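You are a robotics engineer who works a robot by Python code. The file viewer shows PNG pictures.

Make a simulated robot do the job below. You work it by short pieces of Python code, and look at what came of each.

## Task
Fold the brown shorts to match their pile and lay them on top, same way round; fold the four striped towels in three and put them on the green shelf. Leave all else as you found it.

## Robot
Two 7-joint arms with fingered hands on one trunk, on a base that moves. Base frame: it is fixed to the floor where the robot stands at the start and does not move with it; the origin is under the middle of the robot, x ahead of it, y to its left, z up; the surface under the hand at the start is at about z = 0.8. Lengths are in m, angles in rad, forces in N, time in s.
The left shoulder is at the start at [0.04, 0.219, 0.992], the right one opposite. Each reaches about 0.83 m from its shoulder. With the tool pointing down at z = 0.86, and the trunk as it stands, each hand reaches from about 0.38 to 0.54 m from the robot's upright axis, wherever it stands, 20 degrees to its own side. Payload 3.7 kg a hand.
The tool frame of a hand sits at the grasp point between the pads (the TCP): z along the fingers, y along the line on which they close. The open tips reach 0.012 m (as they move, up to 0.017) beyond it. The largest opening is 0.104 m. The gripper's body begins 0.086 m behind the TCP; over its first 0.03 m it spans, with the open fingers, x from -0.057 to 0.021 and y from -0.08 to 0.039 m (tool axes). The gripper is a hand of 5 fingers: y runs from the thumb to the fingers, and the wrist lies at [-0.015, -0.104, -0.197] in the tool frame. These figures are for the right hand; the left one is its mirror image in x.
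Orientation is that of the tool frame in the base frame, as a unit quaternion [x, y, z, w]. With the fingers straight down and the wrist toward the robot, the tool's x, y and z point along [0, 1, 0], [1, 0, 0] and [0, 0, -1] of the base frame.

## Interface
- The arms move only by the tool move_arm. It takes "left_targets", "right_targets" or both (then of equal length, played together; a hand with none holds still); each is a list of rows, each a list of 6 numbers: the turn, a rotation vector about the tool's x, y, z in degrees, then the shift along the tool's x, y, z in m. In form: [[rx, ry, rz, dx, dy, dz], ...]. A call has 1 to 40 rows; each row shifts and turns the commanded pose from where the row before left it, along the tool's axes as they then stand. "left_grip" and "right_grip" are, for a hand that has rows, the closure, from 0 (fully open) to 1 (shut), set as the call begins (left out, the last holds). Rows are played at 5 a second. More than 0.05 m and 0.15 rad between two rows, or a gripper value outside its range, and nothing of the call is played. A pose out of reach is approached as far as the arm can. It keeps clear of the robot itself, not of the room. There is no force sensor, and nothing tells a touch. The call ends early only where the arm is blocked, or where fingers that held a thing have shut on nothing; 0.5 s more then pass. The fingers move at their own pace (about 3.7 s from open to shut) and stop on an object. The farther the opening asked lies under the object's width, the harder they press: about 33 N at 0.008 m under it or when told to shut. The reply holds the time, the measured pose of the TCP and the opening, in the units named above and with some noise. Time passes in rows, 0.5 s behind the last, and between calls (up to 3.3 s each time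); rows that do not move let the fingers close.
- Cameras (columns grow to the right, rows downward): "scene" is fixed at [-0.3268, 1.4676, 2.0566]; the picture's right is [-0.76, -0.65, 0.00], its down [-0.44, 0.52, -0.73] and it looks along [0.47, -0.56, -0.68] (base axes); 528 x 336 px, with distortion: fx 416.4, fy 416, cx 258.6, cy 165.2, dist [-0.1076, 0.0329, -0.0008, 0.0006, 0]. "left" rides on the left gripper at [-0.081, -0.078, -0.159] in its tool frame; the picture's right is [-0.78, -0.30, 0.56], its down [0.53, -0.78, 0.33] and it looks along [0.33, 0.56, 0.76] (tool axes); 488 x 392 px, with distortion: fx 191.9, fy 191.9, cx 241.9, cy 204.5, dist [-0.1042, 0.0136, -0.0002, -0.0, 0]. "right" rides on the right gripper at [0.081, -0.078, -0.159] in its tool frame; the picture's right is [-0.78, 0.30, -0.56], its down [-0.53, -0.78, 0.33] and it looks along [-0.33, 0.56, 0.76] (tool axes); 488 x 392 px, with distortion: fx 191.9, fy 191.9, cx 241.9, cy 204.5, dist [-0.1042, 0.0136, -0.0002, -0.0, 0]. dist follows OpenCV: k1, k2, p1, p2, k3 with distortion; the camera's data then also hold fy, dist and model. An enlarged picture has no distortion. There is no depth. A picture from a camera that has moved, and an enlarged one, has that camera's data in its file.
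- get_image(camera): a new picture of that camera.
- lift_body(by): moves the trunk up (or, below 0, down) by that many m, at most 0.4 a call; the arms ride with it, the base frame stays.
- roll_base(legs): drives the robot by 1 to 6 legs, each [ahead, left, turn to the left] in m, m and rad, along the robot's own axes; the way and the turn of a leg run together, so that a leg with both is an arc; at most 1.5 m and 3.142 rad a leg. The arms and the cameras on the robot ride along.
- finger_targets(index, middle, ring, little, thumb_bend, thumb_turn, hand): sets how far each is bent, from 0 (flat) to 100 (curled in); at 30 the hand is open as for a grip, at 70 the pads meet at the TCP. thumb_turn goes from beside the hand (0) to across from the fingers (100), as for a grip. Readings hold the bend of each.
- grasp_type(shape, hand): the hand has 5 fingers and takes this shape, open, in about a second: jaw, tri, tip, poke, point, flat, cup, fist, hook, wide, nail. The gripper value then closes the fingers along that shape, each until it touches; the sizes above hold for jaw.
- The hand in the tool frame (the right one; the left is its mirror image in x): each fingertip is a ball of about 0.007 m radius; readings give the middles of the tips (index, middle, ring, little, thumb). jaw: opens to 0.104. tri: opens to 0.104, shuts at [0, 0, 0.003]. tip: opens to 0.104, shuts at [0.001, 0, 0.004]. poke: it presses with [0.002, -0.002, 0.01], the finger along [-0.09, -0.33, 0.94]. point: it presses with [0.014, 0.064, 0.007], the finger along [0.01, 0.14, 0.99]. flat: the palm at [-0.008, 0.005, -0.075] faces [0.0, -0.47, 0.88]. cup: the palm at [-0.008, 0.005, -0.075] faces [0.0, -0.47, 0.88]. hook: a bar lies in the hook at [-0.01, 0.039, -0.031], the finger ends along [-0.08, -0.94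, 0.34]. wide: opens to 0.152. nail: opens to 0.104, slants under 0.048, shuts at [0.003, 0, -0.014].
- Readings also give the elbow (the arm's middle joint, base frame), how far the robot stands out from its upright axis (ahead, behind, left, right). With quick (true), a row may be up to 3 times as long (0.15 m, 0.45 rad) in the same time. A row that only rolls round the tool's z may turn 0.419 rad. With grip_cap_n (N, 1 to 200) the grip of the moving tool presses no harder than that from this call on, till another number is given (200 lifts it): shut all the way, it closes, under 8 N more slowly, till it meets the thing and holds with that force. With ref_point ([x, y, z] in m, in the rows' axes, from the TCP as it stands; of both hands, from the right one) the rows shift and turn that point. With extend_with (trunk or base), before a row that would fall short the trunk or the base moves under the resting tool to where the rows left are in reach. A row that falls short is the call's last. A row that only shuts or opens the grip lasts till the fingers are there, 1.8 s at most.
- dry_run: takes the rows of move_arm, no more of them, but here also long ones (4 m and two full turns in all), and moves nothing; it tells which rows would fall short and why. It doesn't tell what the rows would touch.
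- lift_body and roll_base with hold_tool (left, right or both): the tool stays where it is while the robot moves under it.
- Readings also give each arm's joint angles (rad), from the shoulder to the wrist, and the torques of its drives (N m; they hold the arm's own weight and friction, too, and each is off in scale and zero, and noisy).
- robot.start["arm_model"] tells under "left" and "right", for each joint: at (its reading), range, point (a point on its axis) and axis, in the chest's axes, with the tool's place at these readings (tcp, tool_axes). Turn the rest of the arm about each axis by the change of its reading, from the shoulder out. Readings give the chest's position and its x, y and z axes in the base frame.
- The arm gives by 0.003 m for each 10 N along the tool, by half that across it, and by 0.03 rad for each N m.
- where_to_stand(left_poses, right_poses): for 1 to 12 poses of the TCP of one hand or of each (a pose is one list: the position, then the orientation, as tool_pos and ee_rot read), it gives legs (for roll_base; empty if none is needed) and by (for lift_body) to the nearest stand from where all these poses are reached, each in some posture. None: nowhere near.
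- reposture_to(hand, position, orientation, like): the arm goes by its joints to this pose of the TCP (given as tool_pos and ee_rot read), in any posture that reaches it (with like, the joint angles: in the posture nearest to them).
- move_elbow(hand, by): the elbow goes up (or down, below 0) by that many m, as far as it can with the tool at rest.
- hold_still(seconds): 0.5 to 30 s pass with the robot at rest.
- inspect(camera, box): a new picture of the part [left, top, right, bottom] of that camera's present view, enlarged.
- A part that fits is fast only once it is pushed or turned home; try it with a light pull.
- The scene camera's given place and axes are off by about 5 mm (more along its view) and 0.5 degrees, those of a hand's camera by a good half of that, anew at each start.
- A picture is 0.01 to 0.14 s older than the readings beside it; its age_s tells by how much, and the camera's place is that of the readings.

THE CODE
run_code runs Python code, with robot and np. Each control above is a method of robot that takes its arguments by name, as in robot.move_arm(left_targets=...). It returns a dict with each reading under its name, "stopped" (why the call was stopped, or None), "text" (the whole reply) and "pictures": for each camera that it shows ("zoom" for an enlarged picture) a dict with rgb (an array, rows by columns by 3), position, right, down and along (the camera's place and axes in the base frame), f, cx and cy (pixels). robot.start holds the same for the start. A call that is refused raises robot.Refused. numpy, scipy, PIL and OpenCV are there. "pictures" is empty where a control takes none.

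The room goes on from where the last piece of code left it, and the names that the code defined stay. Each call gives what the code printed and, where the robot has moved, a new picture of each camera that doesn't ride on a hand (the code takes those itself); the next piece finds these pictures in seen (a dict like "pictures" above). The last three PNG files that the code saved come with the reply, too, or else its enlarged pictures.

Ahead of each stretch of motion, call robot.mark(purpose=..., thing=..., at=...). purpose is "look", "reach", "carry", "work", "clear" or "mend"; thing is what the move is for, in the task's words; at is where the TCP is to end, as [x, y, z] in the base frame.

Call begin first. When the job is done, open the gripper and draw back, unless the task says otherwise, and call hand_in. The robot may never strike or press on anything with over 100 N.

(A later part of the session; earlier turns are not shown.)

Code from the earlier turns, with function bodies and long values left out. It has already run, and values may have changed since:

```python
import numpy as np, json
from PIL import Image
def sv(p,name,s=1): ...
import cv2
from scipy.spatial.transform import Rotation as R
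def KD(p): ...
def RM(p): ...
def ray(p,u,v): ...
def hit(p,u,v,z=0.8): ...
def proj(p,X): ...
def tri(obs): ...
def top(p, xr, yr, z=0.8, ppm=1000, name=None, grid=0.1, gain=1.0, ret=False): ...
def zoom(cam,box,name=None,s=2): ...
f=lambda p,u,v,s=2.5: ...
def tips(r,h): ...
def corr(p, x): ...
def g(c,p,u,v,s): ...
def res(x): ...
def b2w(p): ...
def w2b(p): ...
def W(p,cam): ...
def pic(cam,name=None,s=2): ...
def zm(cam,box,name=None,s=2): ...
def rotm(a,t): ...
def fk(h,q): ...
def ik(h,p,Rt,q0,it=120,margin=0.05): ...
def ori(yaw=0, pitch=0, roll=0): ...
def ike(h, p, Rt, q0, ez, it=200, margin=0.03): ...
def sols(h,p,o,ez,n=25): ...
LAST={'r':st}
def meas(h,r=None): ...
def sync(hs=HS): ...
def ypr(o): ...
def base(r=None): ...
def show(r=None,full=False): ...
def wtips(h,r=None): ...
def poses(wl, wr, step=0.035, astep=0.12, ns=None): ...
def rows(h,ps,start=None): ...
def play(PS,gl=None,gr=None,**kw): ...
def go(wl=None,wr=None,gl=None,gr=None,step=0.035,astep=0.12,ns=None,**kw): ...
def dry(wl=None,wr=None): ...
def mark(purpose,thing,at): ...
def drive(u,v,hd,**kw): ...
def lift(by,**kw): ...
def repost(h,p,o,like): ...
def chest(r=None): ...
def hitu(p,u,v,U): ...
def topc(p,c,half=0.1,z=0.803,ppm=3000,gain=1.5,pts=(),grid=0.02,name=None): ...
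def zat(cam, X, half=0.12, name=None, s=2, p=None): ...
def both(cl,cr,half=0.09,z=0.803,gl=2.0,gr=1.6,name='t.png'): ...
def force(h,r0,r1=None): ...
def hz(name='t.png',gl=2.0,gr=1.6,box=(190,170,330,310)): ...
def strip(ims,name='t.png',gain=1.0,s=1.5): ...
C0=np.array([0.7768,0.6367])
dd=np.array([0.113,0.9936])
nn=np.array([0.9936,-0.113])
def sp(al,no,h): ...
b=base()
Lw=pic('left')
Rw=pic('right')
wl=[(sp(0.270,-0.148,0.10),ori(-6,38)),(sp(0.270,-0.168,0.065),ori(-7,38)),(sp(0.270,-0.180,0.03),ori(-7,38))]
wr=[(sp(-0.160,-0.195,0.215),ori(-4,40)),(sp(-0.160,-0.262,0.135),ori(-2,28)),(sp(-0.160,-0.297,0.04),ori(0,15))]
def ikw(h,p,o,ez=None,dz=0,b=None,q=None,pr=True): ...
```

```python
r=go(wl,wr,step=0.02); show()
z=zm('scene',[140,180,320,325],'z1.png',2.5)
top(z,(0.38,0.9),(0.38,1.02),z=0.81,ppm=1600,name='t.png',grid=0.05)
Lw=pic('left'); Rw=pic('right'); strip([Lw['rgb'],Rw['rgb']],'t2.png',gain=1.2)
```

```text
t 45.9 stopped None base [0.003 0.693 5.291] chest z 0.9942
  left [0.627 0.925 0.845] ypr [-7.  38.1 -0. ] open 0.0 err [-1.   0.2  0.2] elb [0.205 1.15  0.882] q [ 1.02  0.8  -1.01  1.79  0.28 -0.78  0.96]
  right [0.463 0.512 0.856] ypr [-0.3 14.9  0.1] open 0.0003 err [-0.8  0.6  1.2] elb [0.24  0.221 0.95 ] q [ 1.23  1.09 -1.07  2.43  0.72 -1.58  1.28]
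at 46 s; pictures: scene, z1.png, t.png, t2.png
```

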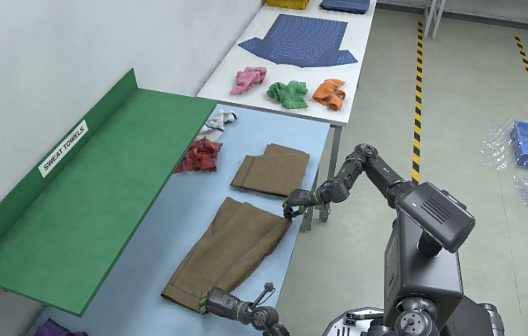

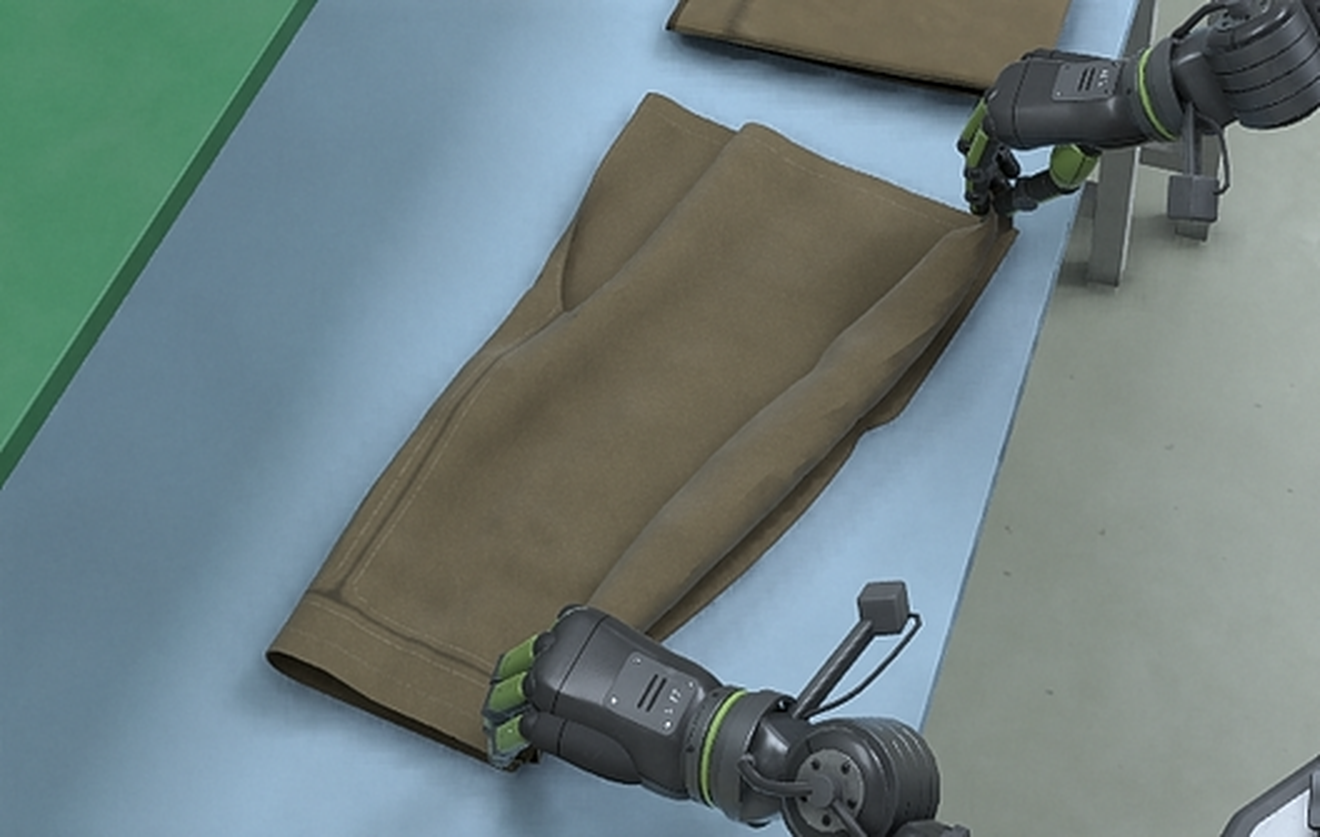

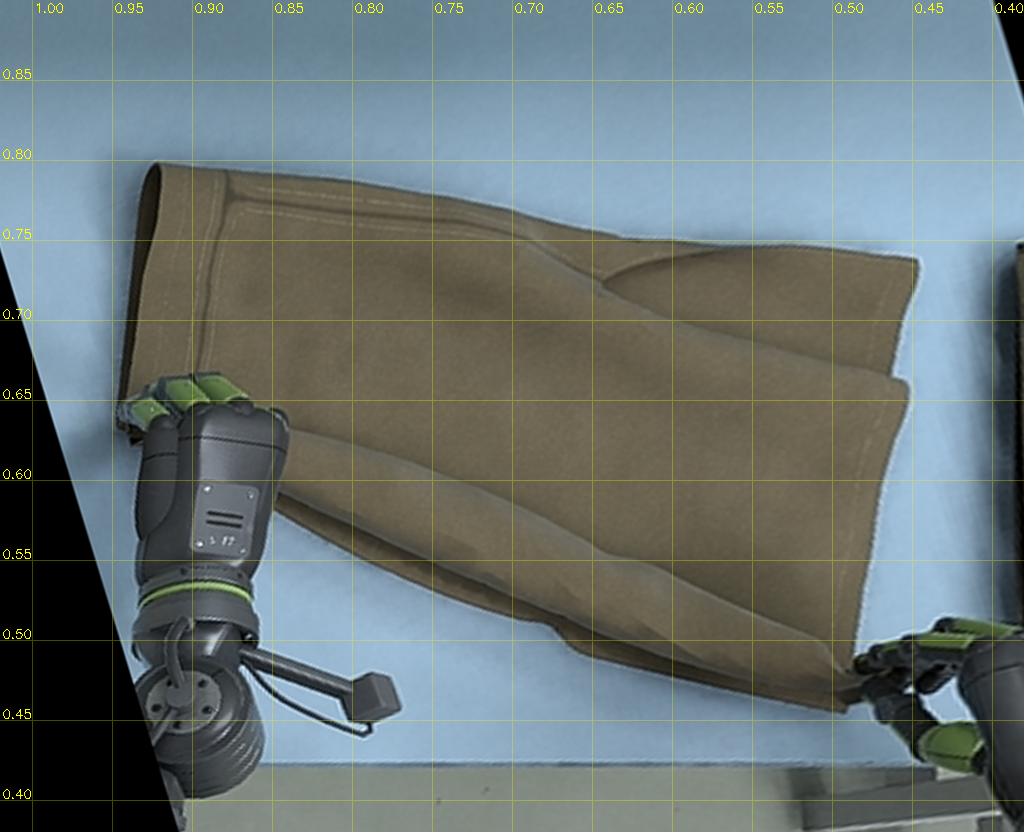

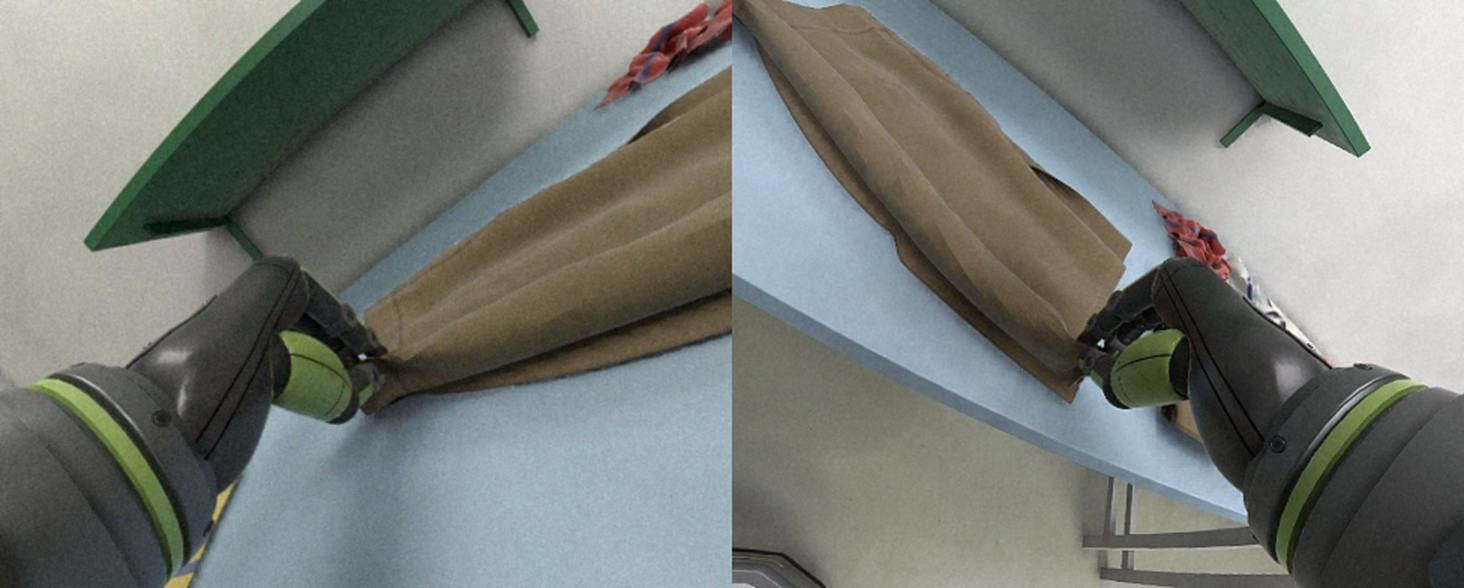

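```python
zA=zm('scene',[205,188,305,262],'z1.png',2.5)
zB=zm('right',[150,90,290,280],'z2.png',2.5)
zC=zm('left',[230,60,488,290],'z3.png',2.5)
```

```text
at 46 s; pictures: z1.png, z2.png, z3.png
```

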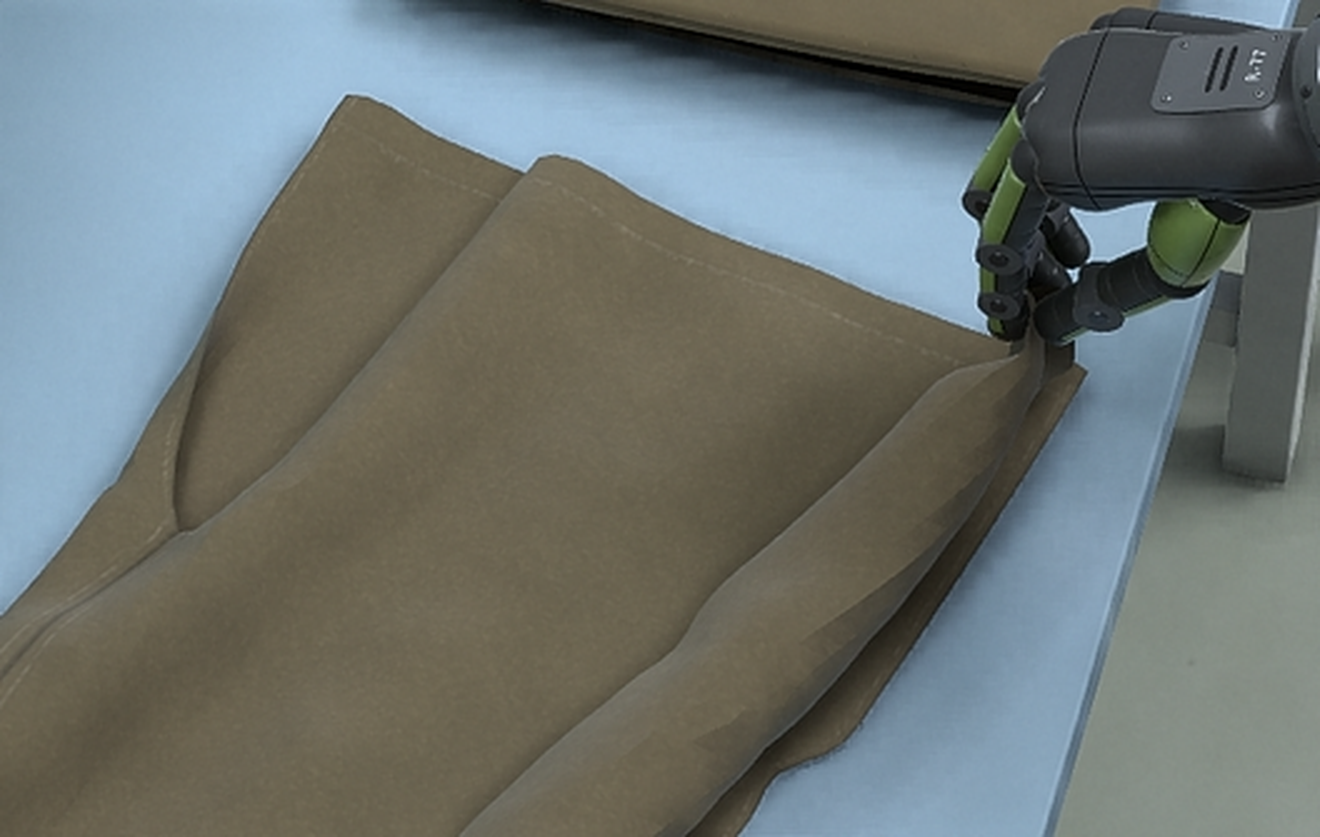

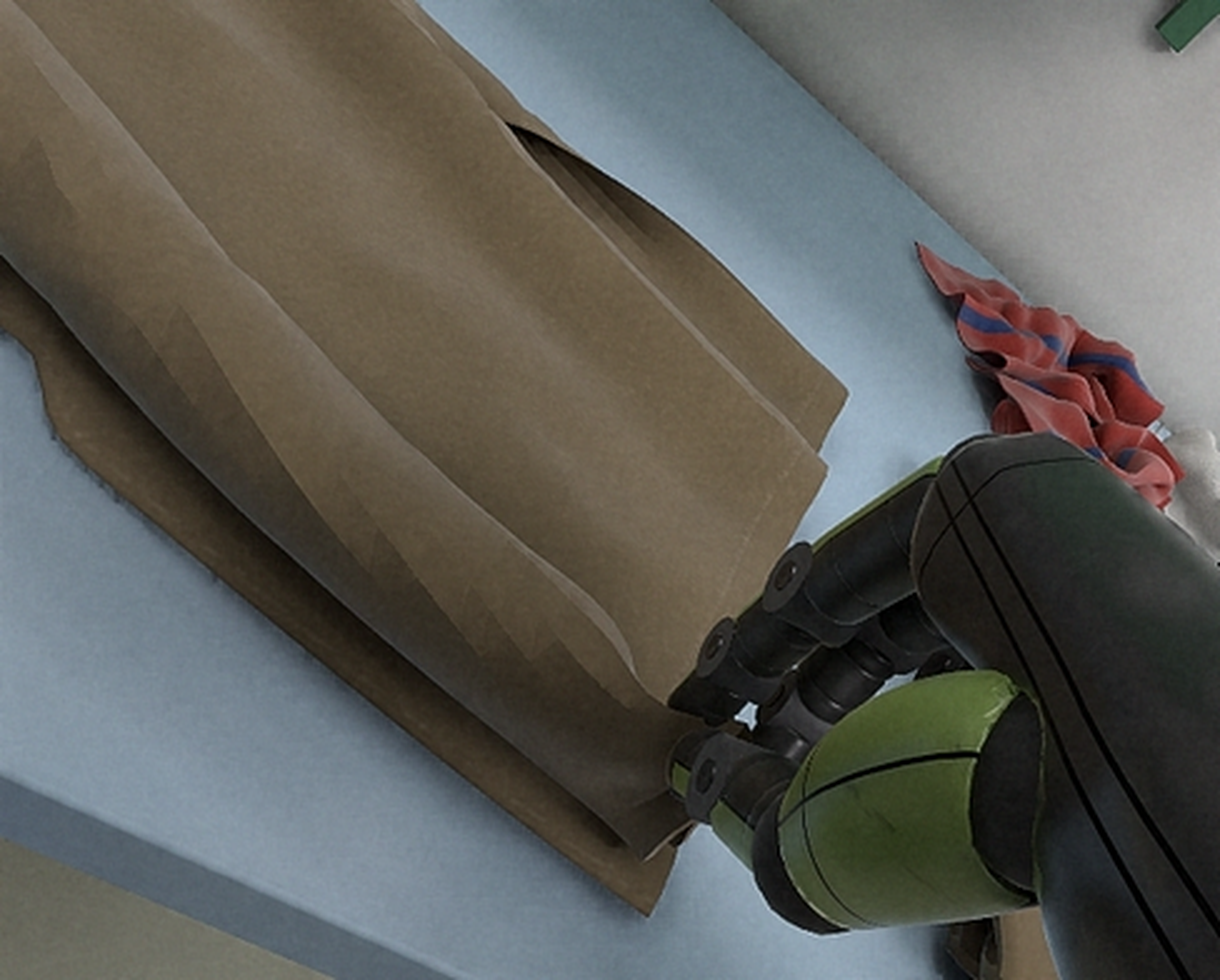

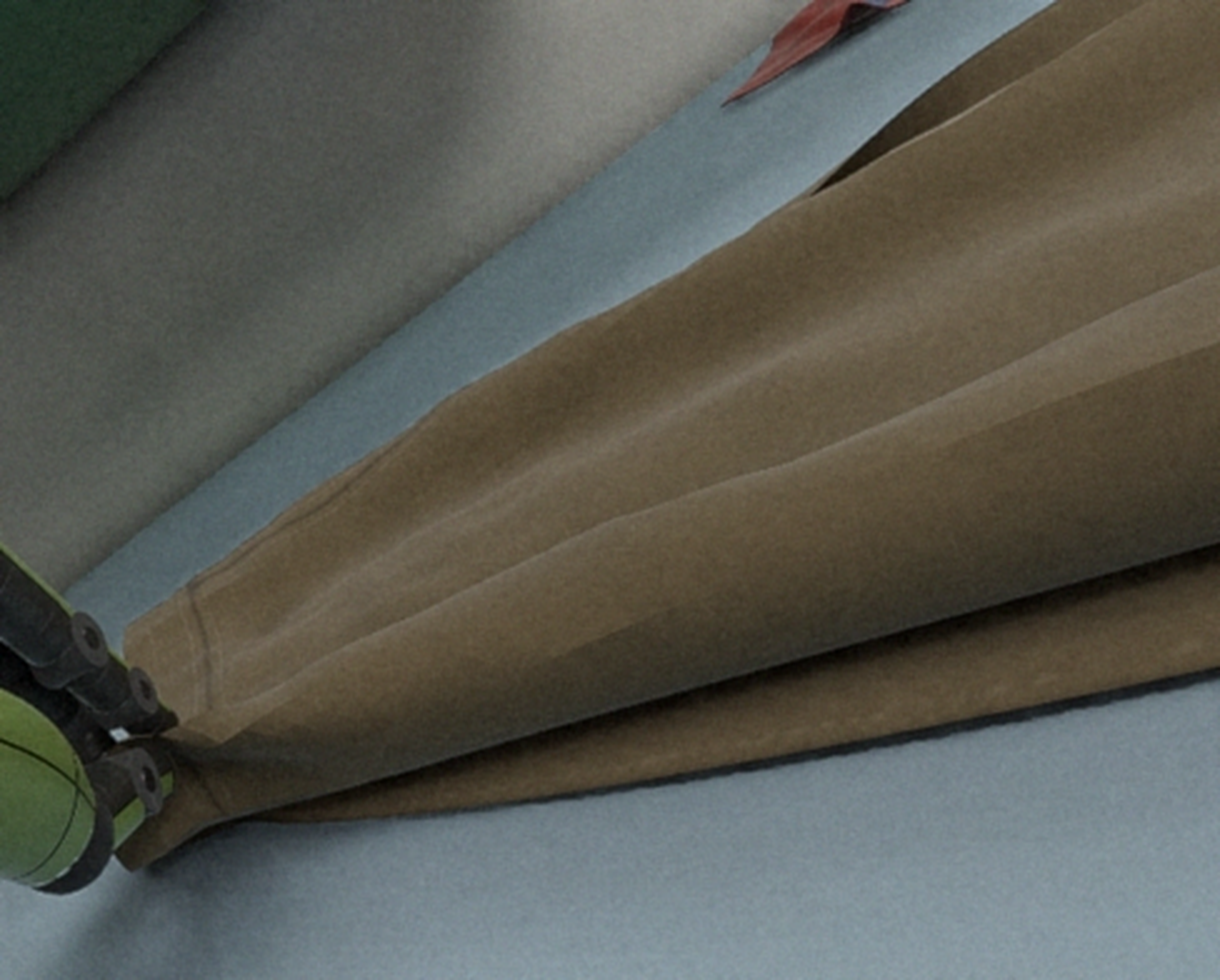

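```python
print('low waist corner',hit(*f(zC,128,866),.805),'low hem out',hit(*f(zB,650,916),.803),hit(*f(zA,1086,371),.803),'low hem in',hit(*f(zB,848,393),.803),hit(*f(zA,350,96),.803),'top in',tri([f(zB,828,466),f(zA,548,155)]))
wl=[((0.67,0.92,0.875),ori(-6,40)),((0.805,0.905,0.962),ori(-6,48))]
wr=[((0.54,0.505,0.925),ori(-3,30)),((0.780,0.474,1.070),ori(-6,50))]
dry(wl,wr)
```

```text
low waist corner [0.637 0.956 0.805] low hem out [0.456 0.491 0.803] [0.455 0.486 0.803] low hem in [0.762 0.445 0.803] [0.739 0.442 0.803] top in (array([0.655, 0.466, 0.823]), [0.0014650879856311447, 0.0014650879856309689])
every row is in reach
at 46 s; pictures: scene
```

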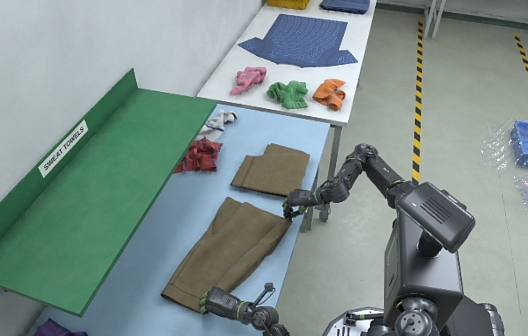

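```python
mark('mend','brown shorts',wl[-1][0])
r=go(wl,wr,step=0.03); show()
z=zm('scene',[120,140,320,325],'z1.png',2.5)
Lw=pic('left'); Rw=pic('right'); strip([Lw['rgb'],Rw['rgb']],'t2.png',gain=1.2)
```

```text
t 49.7 stopped None base [0.003 0.693 5.291] chest z 0.9958
  left [0.804 0.905 0.962] ypr [-6.1 47.9  0.2] open 0.0 err [-0.9  0.3  0.5] elb [0.314 1.032 0.96 ] q [ 1.42  0.34 -1.1   0.89  0.45 -0.42  0.71]
  right [0.779 0.474 1.071] ypr [-6.1 49.8  0.1] open 0.0003 err [-1.2  0.1  1.5] elb [0.342 0.331 0.993] q [ 1.52  0.64 -1.04  1.29  0.28 -0.92  0.92]
at 50 s; pictures: scene, z1.png, t2.png
```

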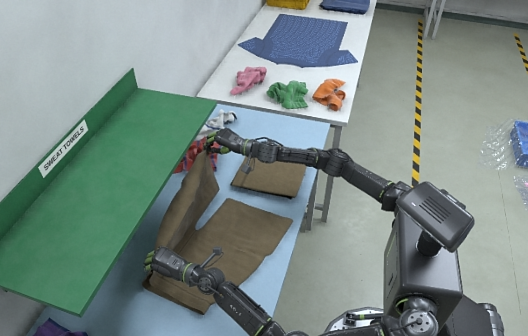

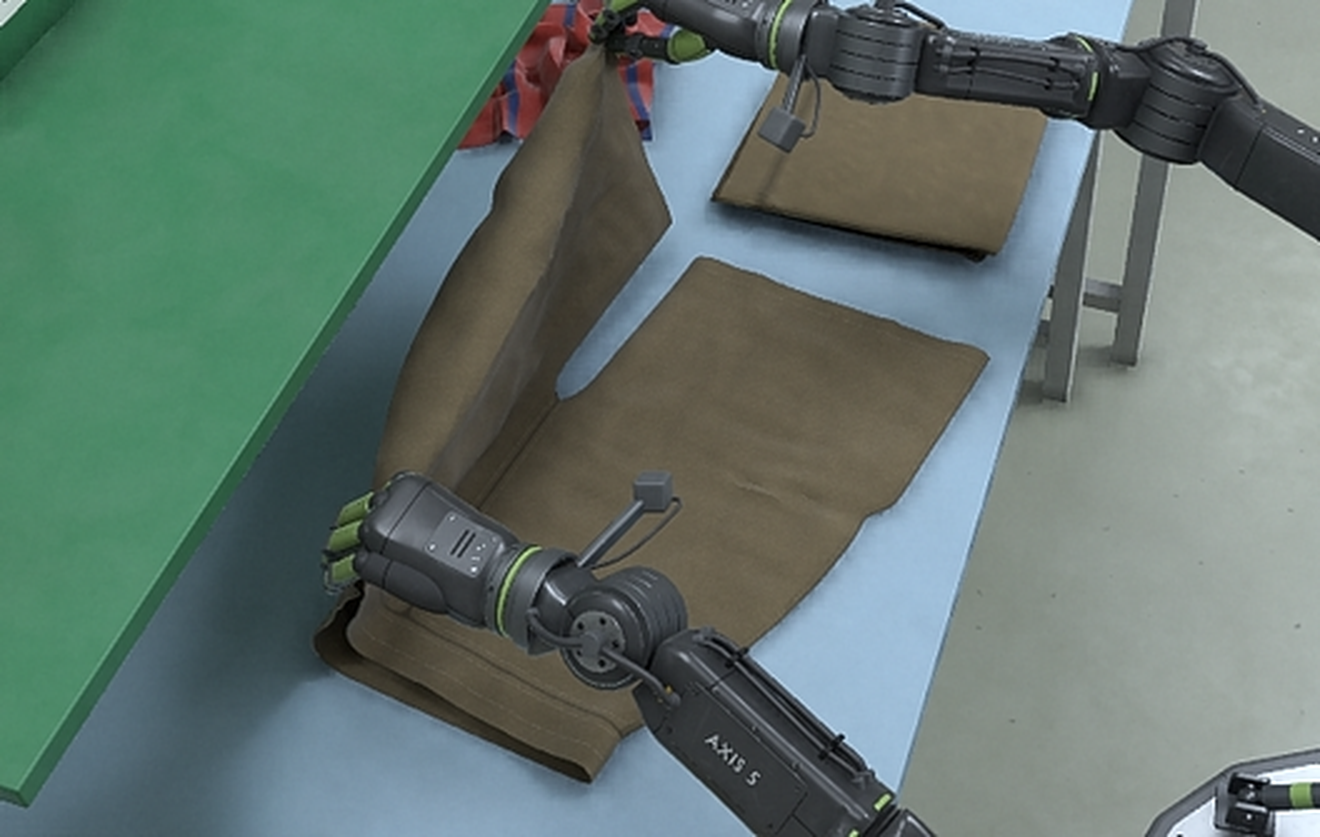

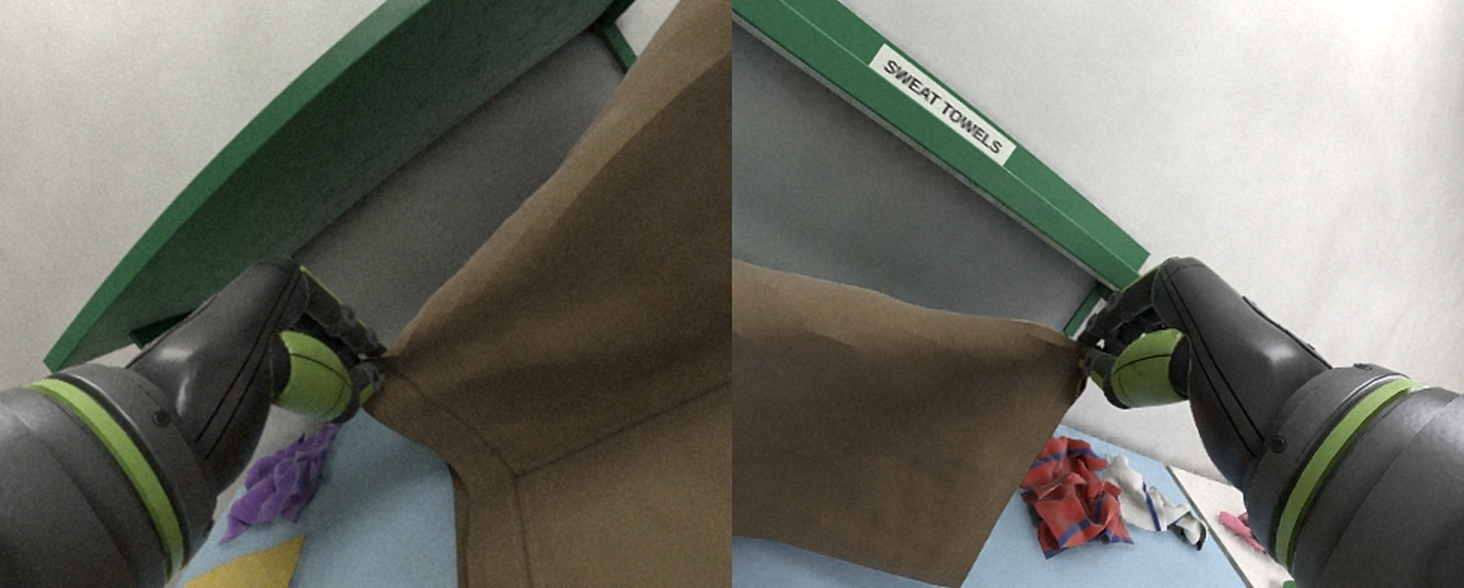

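```python
g2=lambda p,u,v,off=0:(p,(u-off+.5)/1.5-.5,(v+.5)/1.5-.5)
print('hang corner',tri([f(z,671,222),g2(Rw,962,587,732)]))
print('crotch',hit(*f(z,558,401),.805),'wmid',hit(*g2(Lw,517,476),.808),'low in',hit(*f(z,700,257),.805),'low out',hit(*f(z,990,357),.803),'low waist',hit(*f(z,590,782),.805))
```

```text
hang corner (array([0.76 , 0.454, 0.851]), [0.003637468800903924, 0.003637468800903839])
crotch [0.793 0.639 0.805] wmid [0.822 0.869 0.808] low in [0.734 0.45  0.805] low out [0.454 0.484 0.803] low waist [0.636 0.944 0.805]
at 50 s; pictures: none, as the robot has not moved
```

```python
mark('work','brown shorts',(0.668,0.924,0.832))
wl=[((0.790,0.908,0.950),ori(-6,48)),((0.728,0.916,0.900),ori(-6,44)),((0.668,0.924,0.834),ori(-7,40))]
wr=[((0.750,0.478,1.028),ori(-6,48)),((0.628,0.492,0.935),ori(-6,40)),((0.510,0.505,0.836),ori(-6,28))]
dry(wl,wr)
r=go(wl,wr,step=0.022); show()
z=zm('scene',[140,180,320,325],'z1.png',2.5)
top(z,(0.38,0.9),(0.38,1.02),z=0.81,ppm=1600,name='t.png',grid=0.05)
Lw=pic('left'); Rw=pic('right'); strip([Lw['rgb'],Rw['rgb']],'t2.png',gain=1.2)
```

```text
every row is in reach
t 54.4 stopped None base [0.003 0.693 5.291] chest z 0.9961
  left [0.666 0.924 0.834] ypr [-6.6 40.5 -0.4] open 0.0 err [-2.   0.5 -0.1] elb [0.221 1.128 0.87 ] q [ 1.    0.7  -1.    1.62  0.21 -0.67  0.95]
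  right [0.509 0.506 0.837] ypr [-5.9 28.2 -0.1] open 0.0003 err [-1.5  0.8  0.7] elb [0.241 0.231 0.915] q [ 1.04  1.03 -1.12  2.38  0.25 -1.55  1.36]
at 55 s; pictures: scene, z1.png, t.png, t2.png
```

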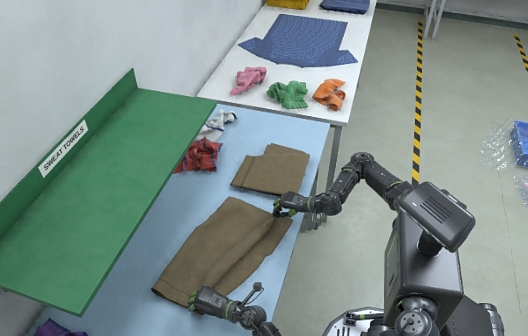

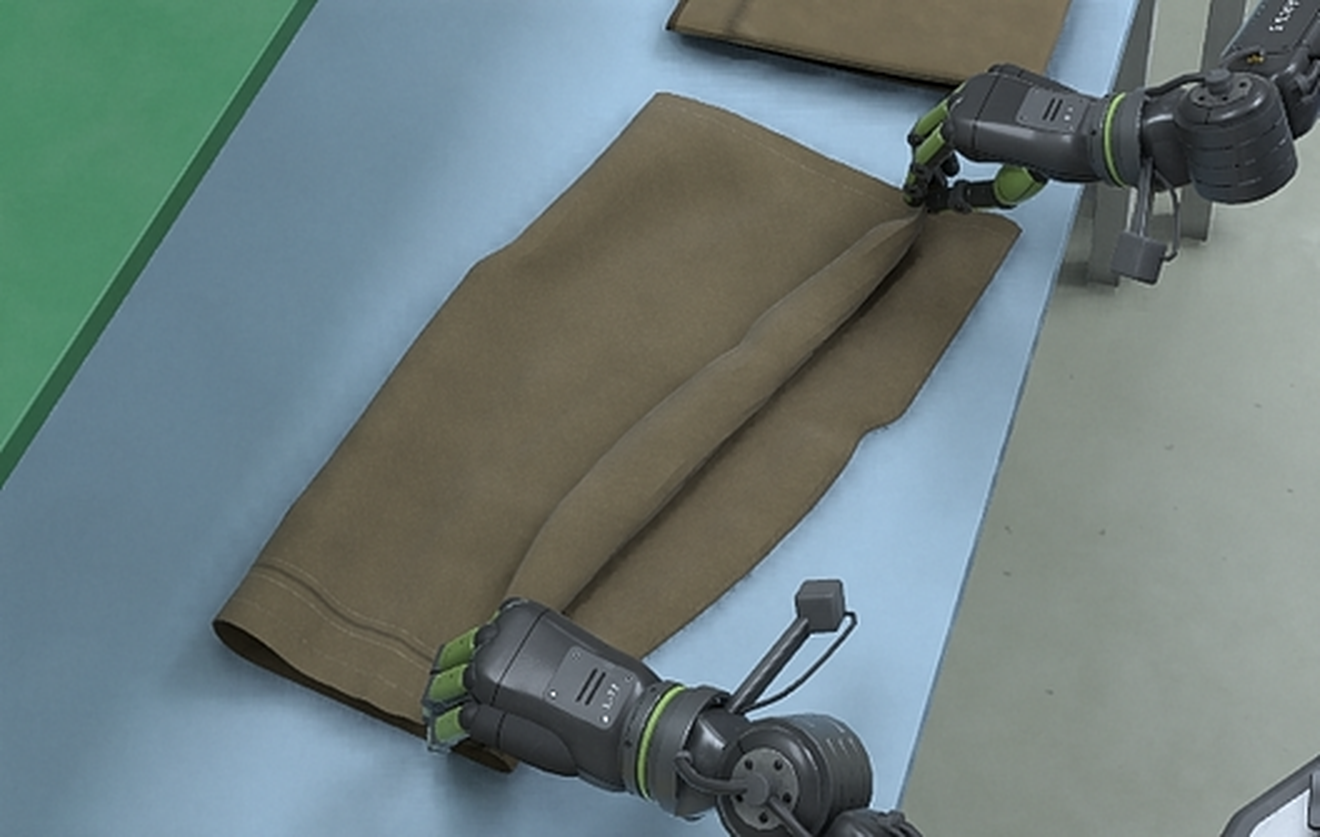

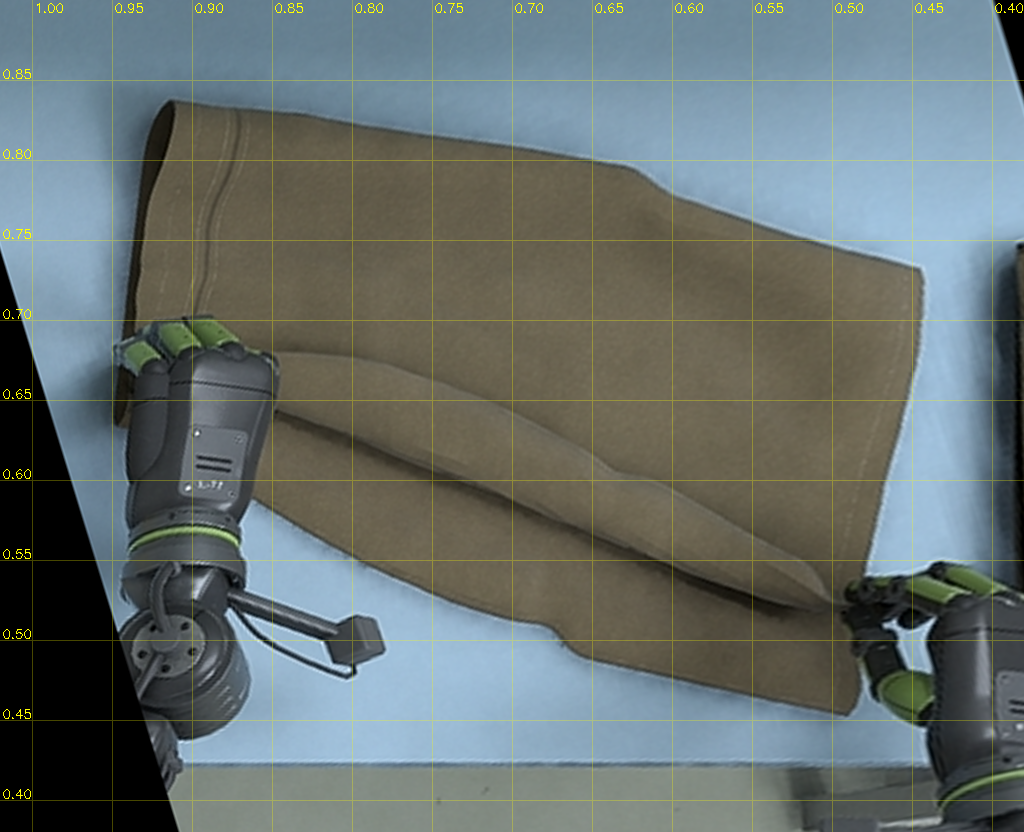

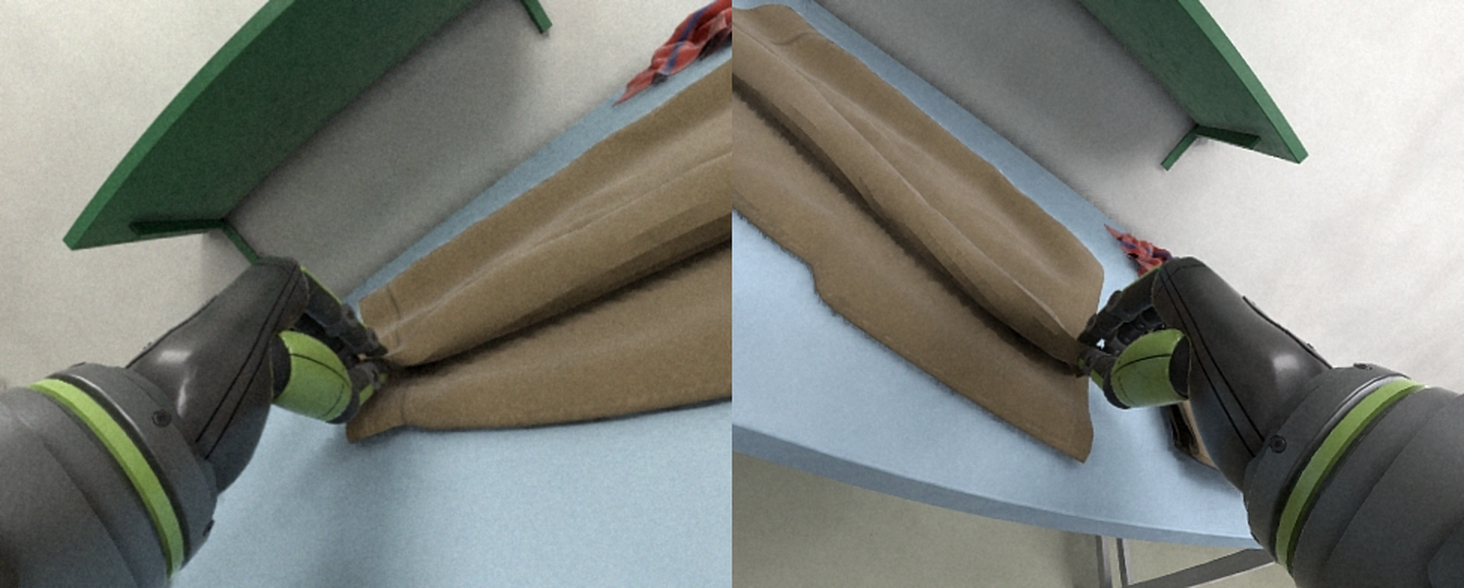

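```python
mark('clear','brown shorts',(0.66,0.924,0.842))
r=go([((0.660,0.925,0.842),ori(-7,25))],[((0.500,0.506,0.840),ori(-6,18))],gl=0.55,gr=0.55,ns=[8]); show()
z=zm('scene',[140,180,320,325],'z1.png',2.5)
Lw=pic('left'); Rw=pic('right'); strip([Lw['rgb'],Rw['rgb']],'t2.png',gain=1.2)
hz(gl=1.5,gr=1.2)
```

```text
t 56.6 stopped None base [0.003 0.693 5.291] chest z 0.995
  left [0.659 0.925 0.841] ypr [-6.9 25.3 -0.3] open 0.0476 err [-1.2  0.2 -0.6] elb [0.245 1.128 0.921] q [ 1.24  0.7  -1.13  1.55  0.66 -0.87  0.74]
  right [0.499 0.506 0.842] ypr [-6.  18.4 -0. ] open 0.0476 err [-0.7  0.3  1.6] elb [0.253 0.235 0.928] q [ 1.14  1.02 -1.07  2.34  0.54 -1.61  1.3 ]
at 57 s; pictures: scene, z1.png, t2.png, t.png
```

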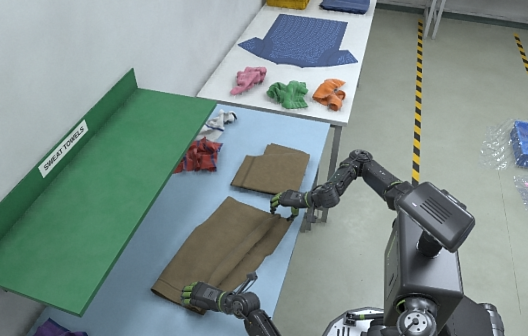

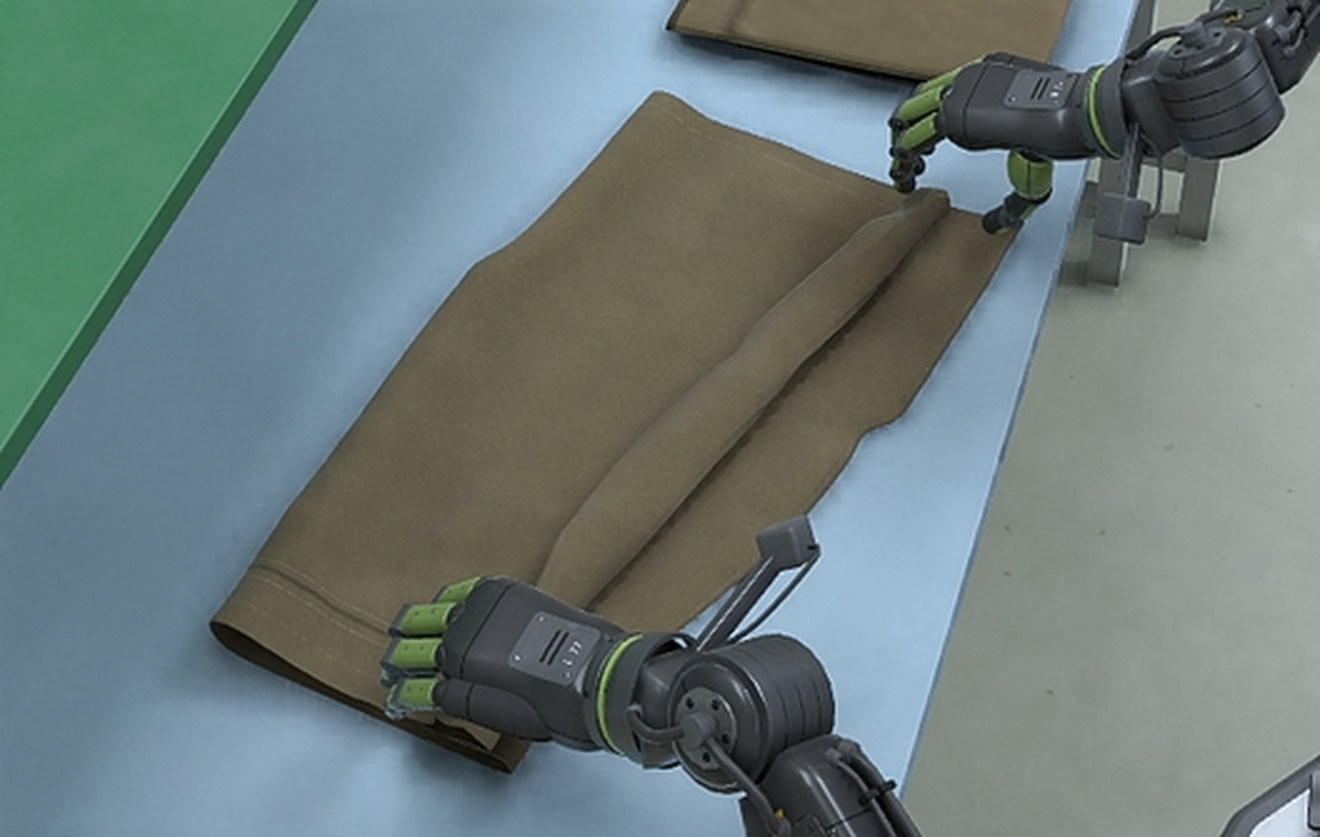

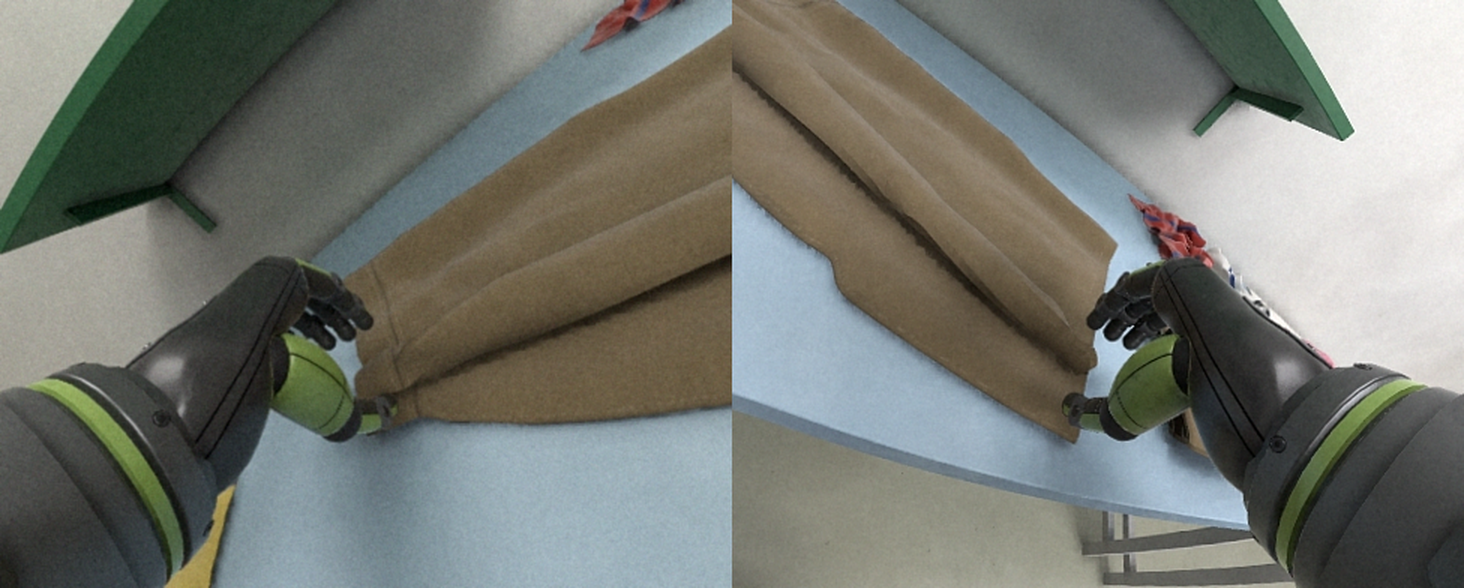

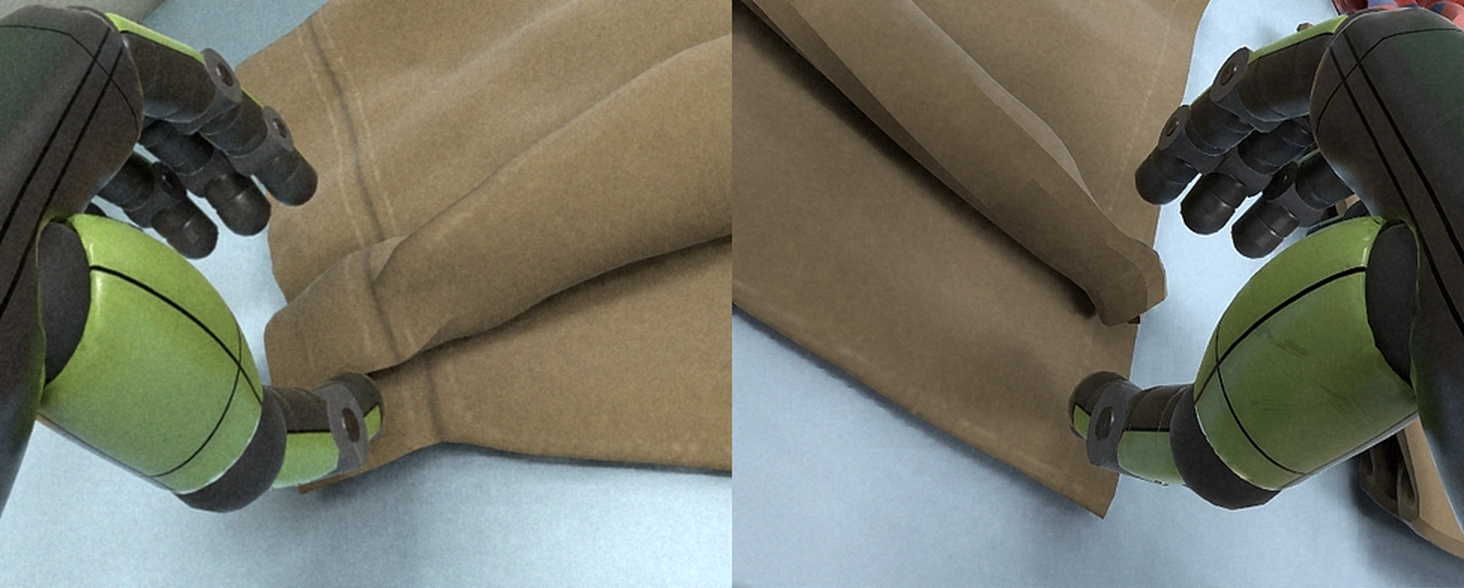

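```python
zB=zm('right',[30,40,260,280],'z2.png',2.5)
zA=zm('scene',[185,205,295,315],'z1.png',2.5)
def epi(pa,ua,va,pb,zs=(0.80,0.81,0.82,0.83,0.84),s=2.5,name='z2.png'):
    im=np.array(Image.open(name))
    for zz in zs:
        u,v=(proj(pb,hit(*f(pa,ua,va,s),zz))[0]+.5)*s; cv2.circle(im,(int(u),int(v)),3,(255,0,0),-1); cv2.putText(im,'%.2f'%zz,(int(u)+4,int(v)),0,0.4,(255,255,0),1)
    Image.fromarray(im).save(name)
epi(z,745,343,zB); epi(z,480,262,zB); epi(z,862,436,zB); epi(z,658,91,zB)
```

```text
at 57 s; pictures: z1.png, z2.png
```

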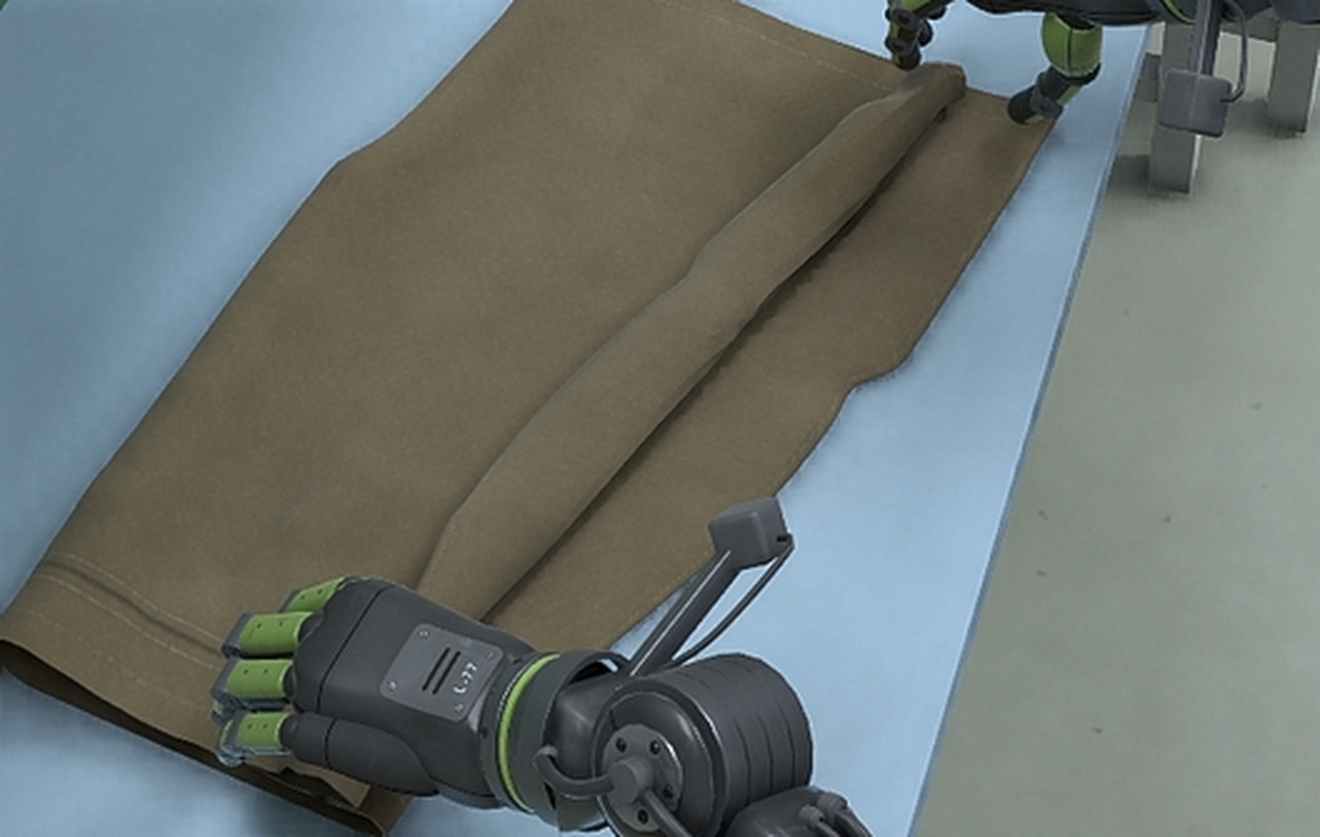

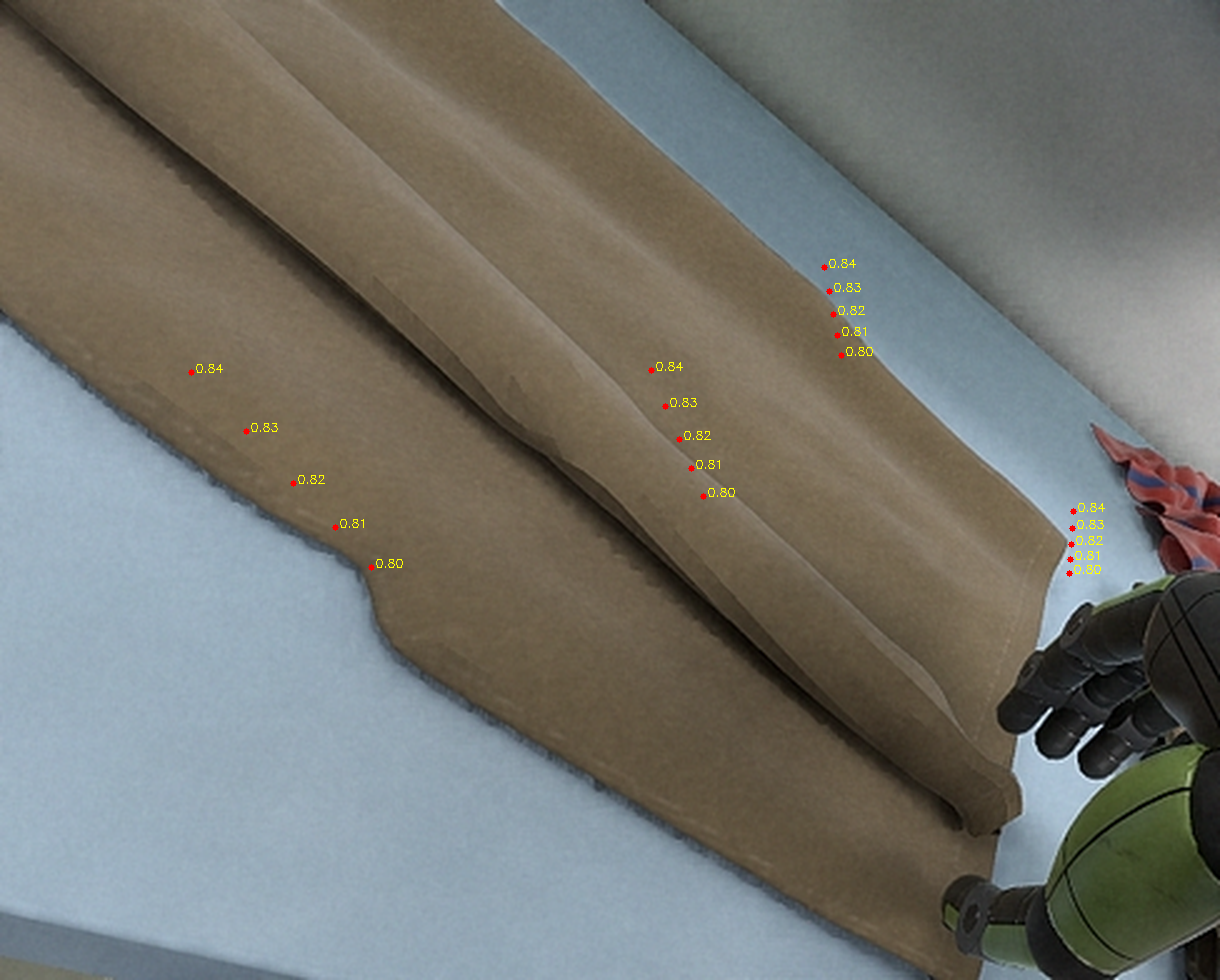

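```python
def tcp_for(h,tip,o,loc): return np.array(tip)-o.apply(np.array(loc)*([-1,1,1] if h=='left' else [1,1,1]))
loc=[-0.003,0.031,0.004]
oL=ori(-20,-16); oR=ori(-15,-16)
wl=[(tcp_for('left',(0.70,0.84,0.85),ori(-15,0),loc),ori(-15,0)),(tcp_for('left',(0.703,0.785,0.835),oL,loc),oL),(tcp_for('left',(0.695,0.787,0.8175),oL,loc),oL),(tcp_for('left',(0.57,0.832,0.8175),oL,loc),oL),(tcp_for('left',(0.55,0.84,0.86),oL,loc),oL)]
wr=[(tcp_for('right',(0.58,0.54,0.85),ori(-10,0),loc),ori(-10,0)),(tcp_for('right',(0.618,0.575,0.835),oR,loc),oR),(tcp_for('right',(0.610,0.577,0.8175),oR,loc),oR),(tcp_for('right',(0.482,0.615,0.8175),oR,loc),oR),(tcp_for('right',(0.475,0.618,0.86),oR,loc),oR)]
dry(wl,wr)
```

```text
left hand would fall short: row 3, 4 (row 3: the arm is stretched; short by 0.009 m and 0.052 rad; another posture of the arm reaches the last pose; with extend_with the robot looks for a place from which the rows are in reach)
at 57 s; pictures: scene
```

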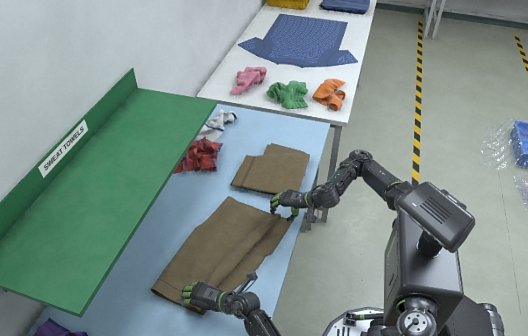

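```python
oL=ori(-14,-7); oL2=ori(-18,-16)
wl=[(tcp_for('left',(0.70,0.84,0.85),ori(-12,2),loc),ori(-12,2)),(tcp_for('left',(0.701,0.787,0.835),oL,loc),oL),(tcp_for('left',(0.695,0.789,0.8175),oL,loc),oL),(tcp_for('left',(0.57,0.832,0.8175),oL2,loc),oL2),(tcp_for('left',(0.56,0.84,0.86),oL2,loc),oL2)]
dry(wl,wr)
mark('work','brown shorts',wl[-2][0])
r=go(wl,wr,step=[0.03,0.03,0.012,0.014,0.025]); show()
z=zm('scene',[140,180,320,325],'z1.png',2.5)
Lw=pic('left'); Rw=pic('right'); strip([Lw['rgb'],Rw['rgb']],'t2.png',gain=1.2)
```

```text
every row is in reach
t 61.9 stopped None base [0.003 0.693 5.291] chest z 0.9961
  left [0.53  0.846 0.873] ypr [-18.2 -15.8  -0.1] open 0.0476 err [-1.4  0.2  0.7] elb [0.297 1.072 0.988] q [ 1.51  0.48 -1.16  1.47  1.28 -1.62  0.52]
  right [0.447 0.629 0.873] ypr [-14.9 -15.9   0.1] open 0.0476 err [-1.1  0.8  0.5] elb [0.344 0.342 1.038] q [ 1.71  0.6  -1.42  1.94  1.39 -1.78  1.65]
at 62 s; pictures: scene, z1.png, t2.png
```

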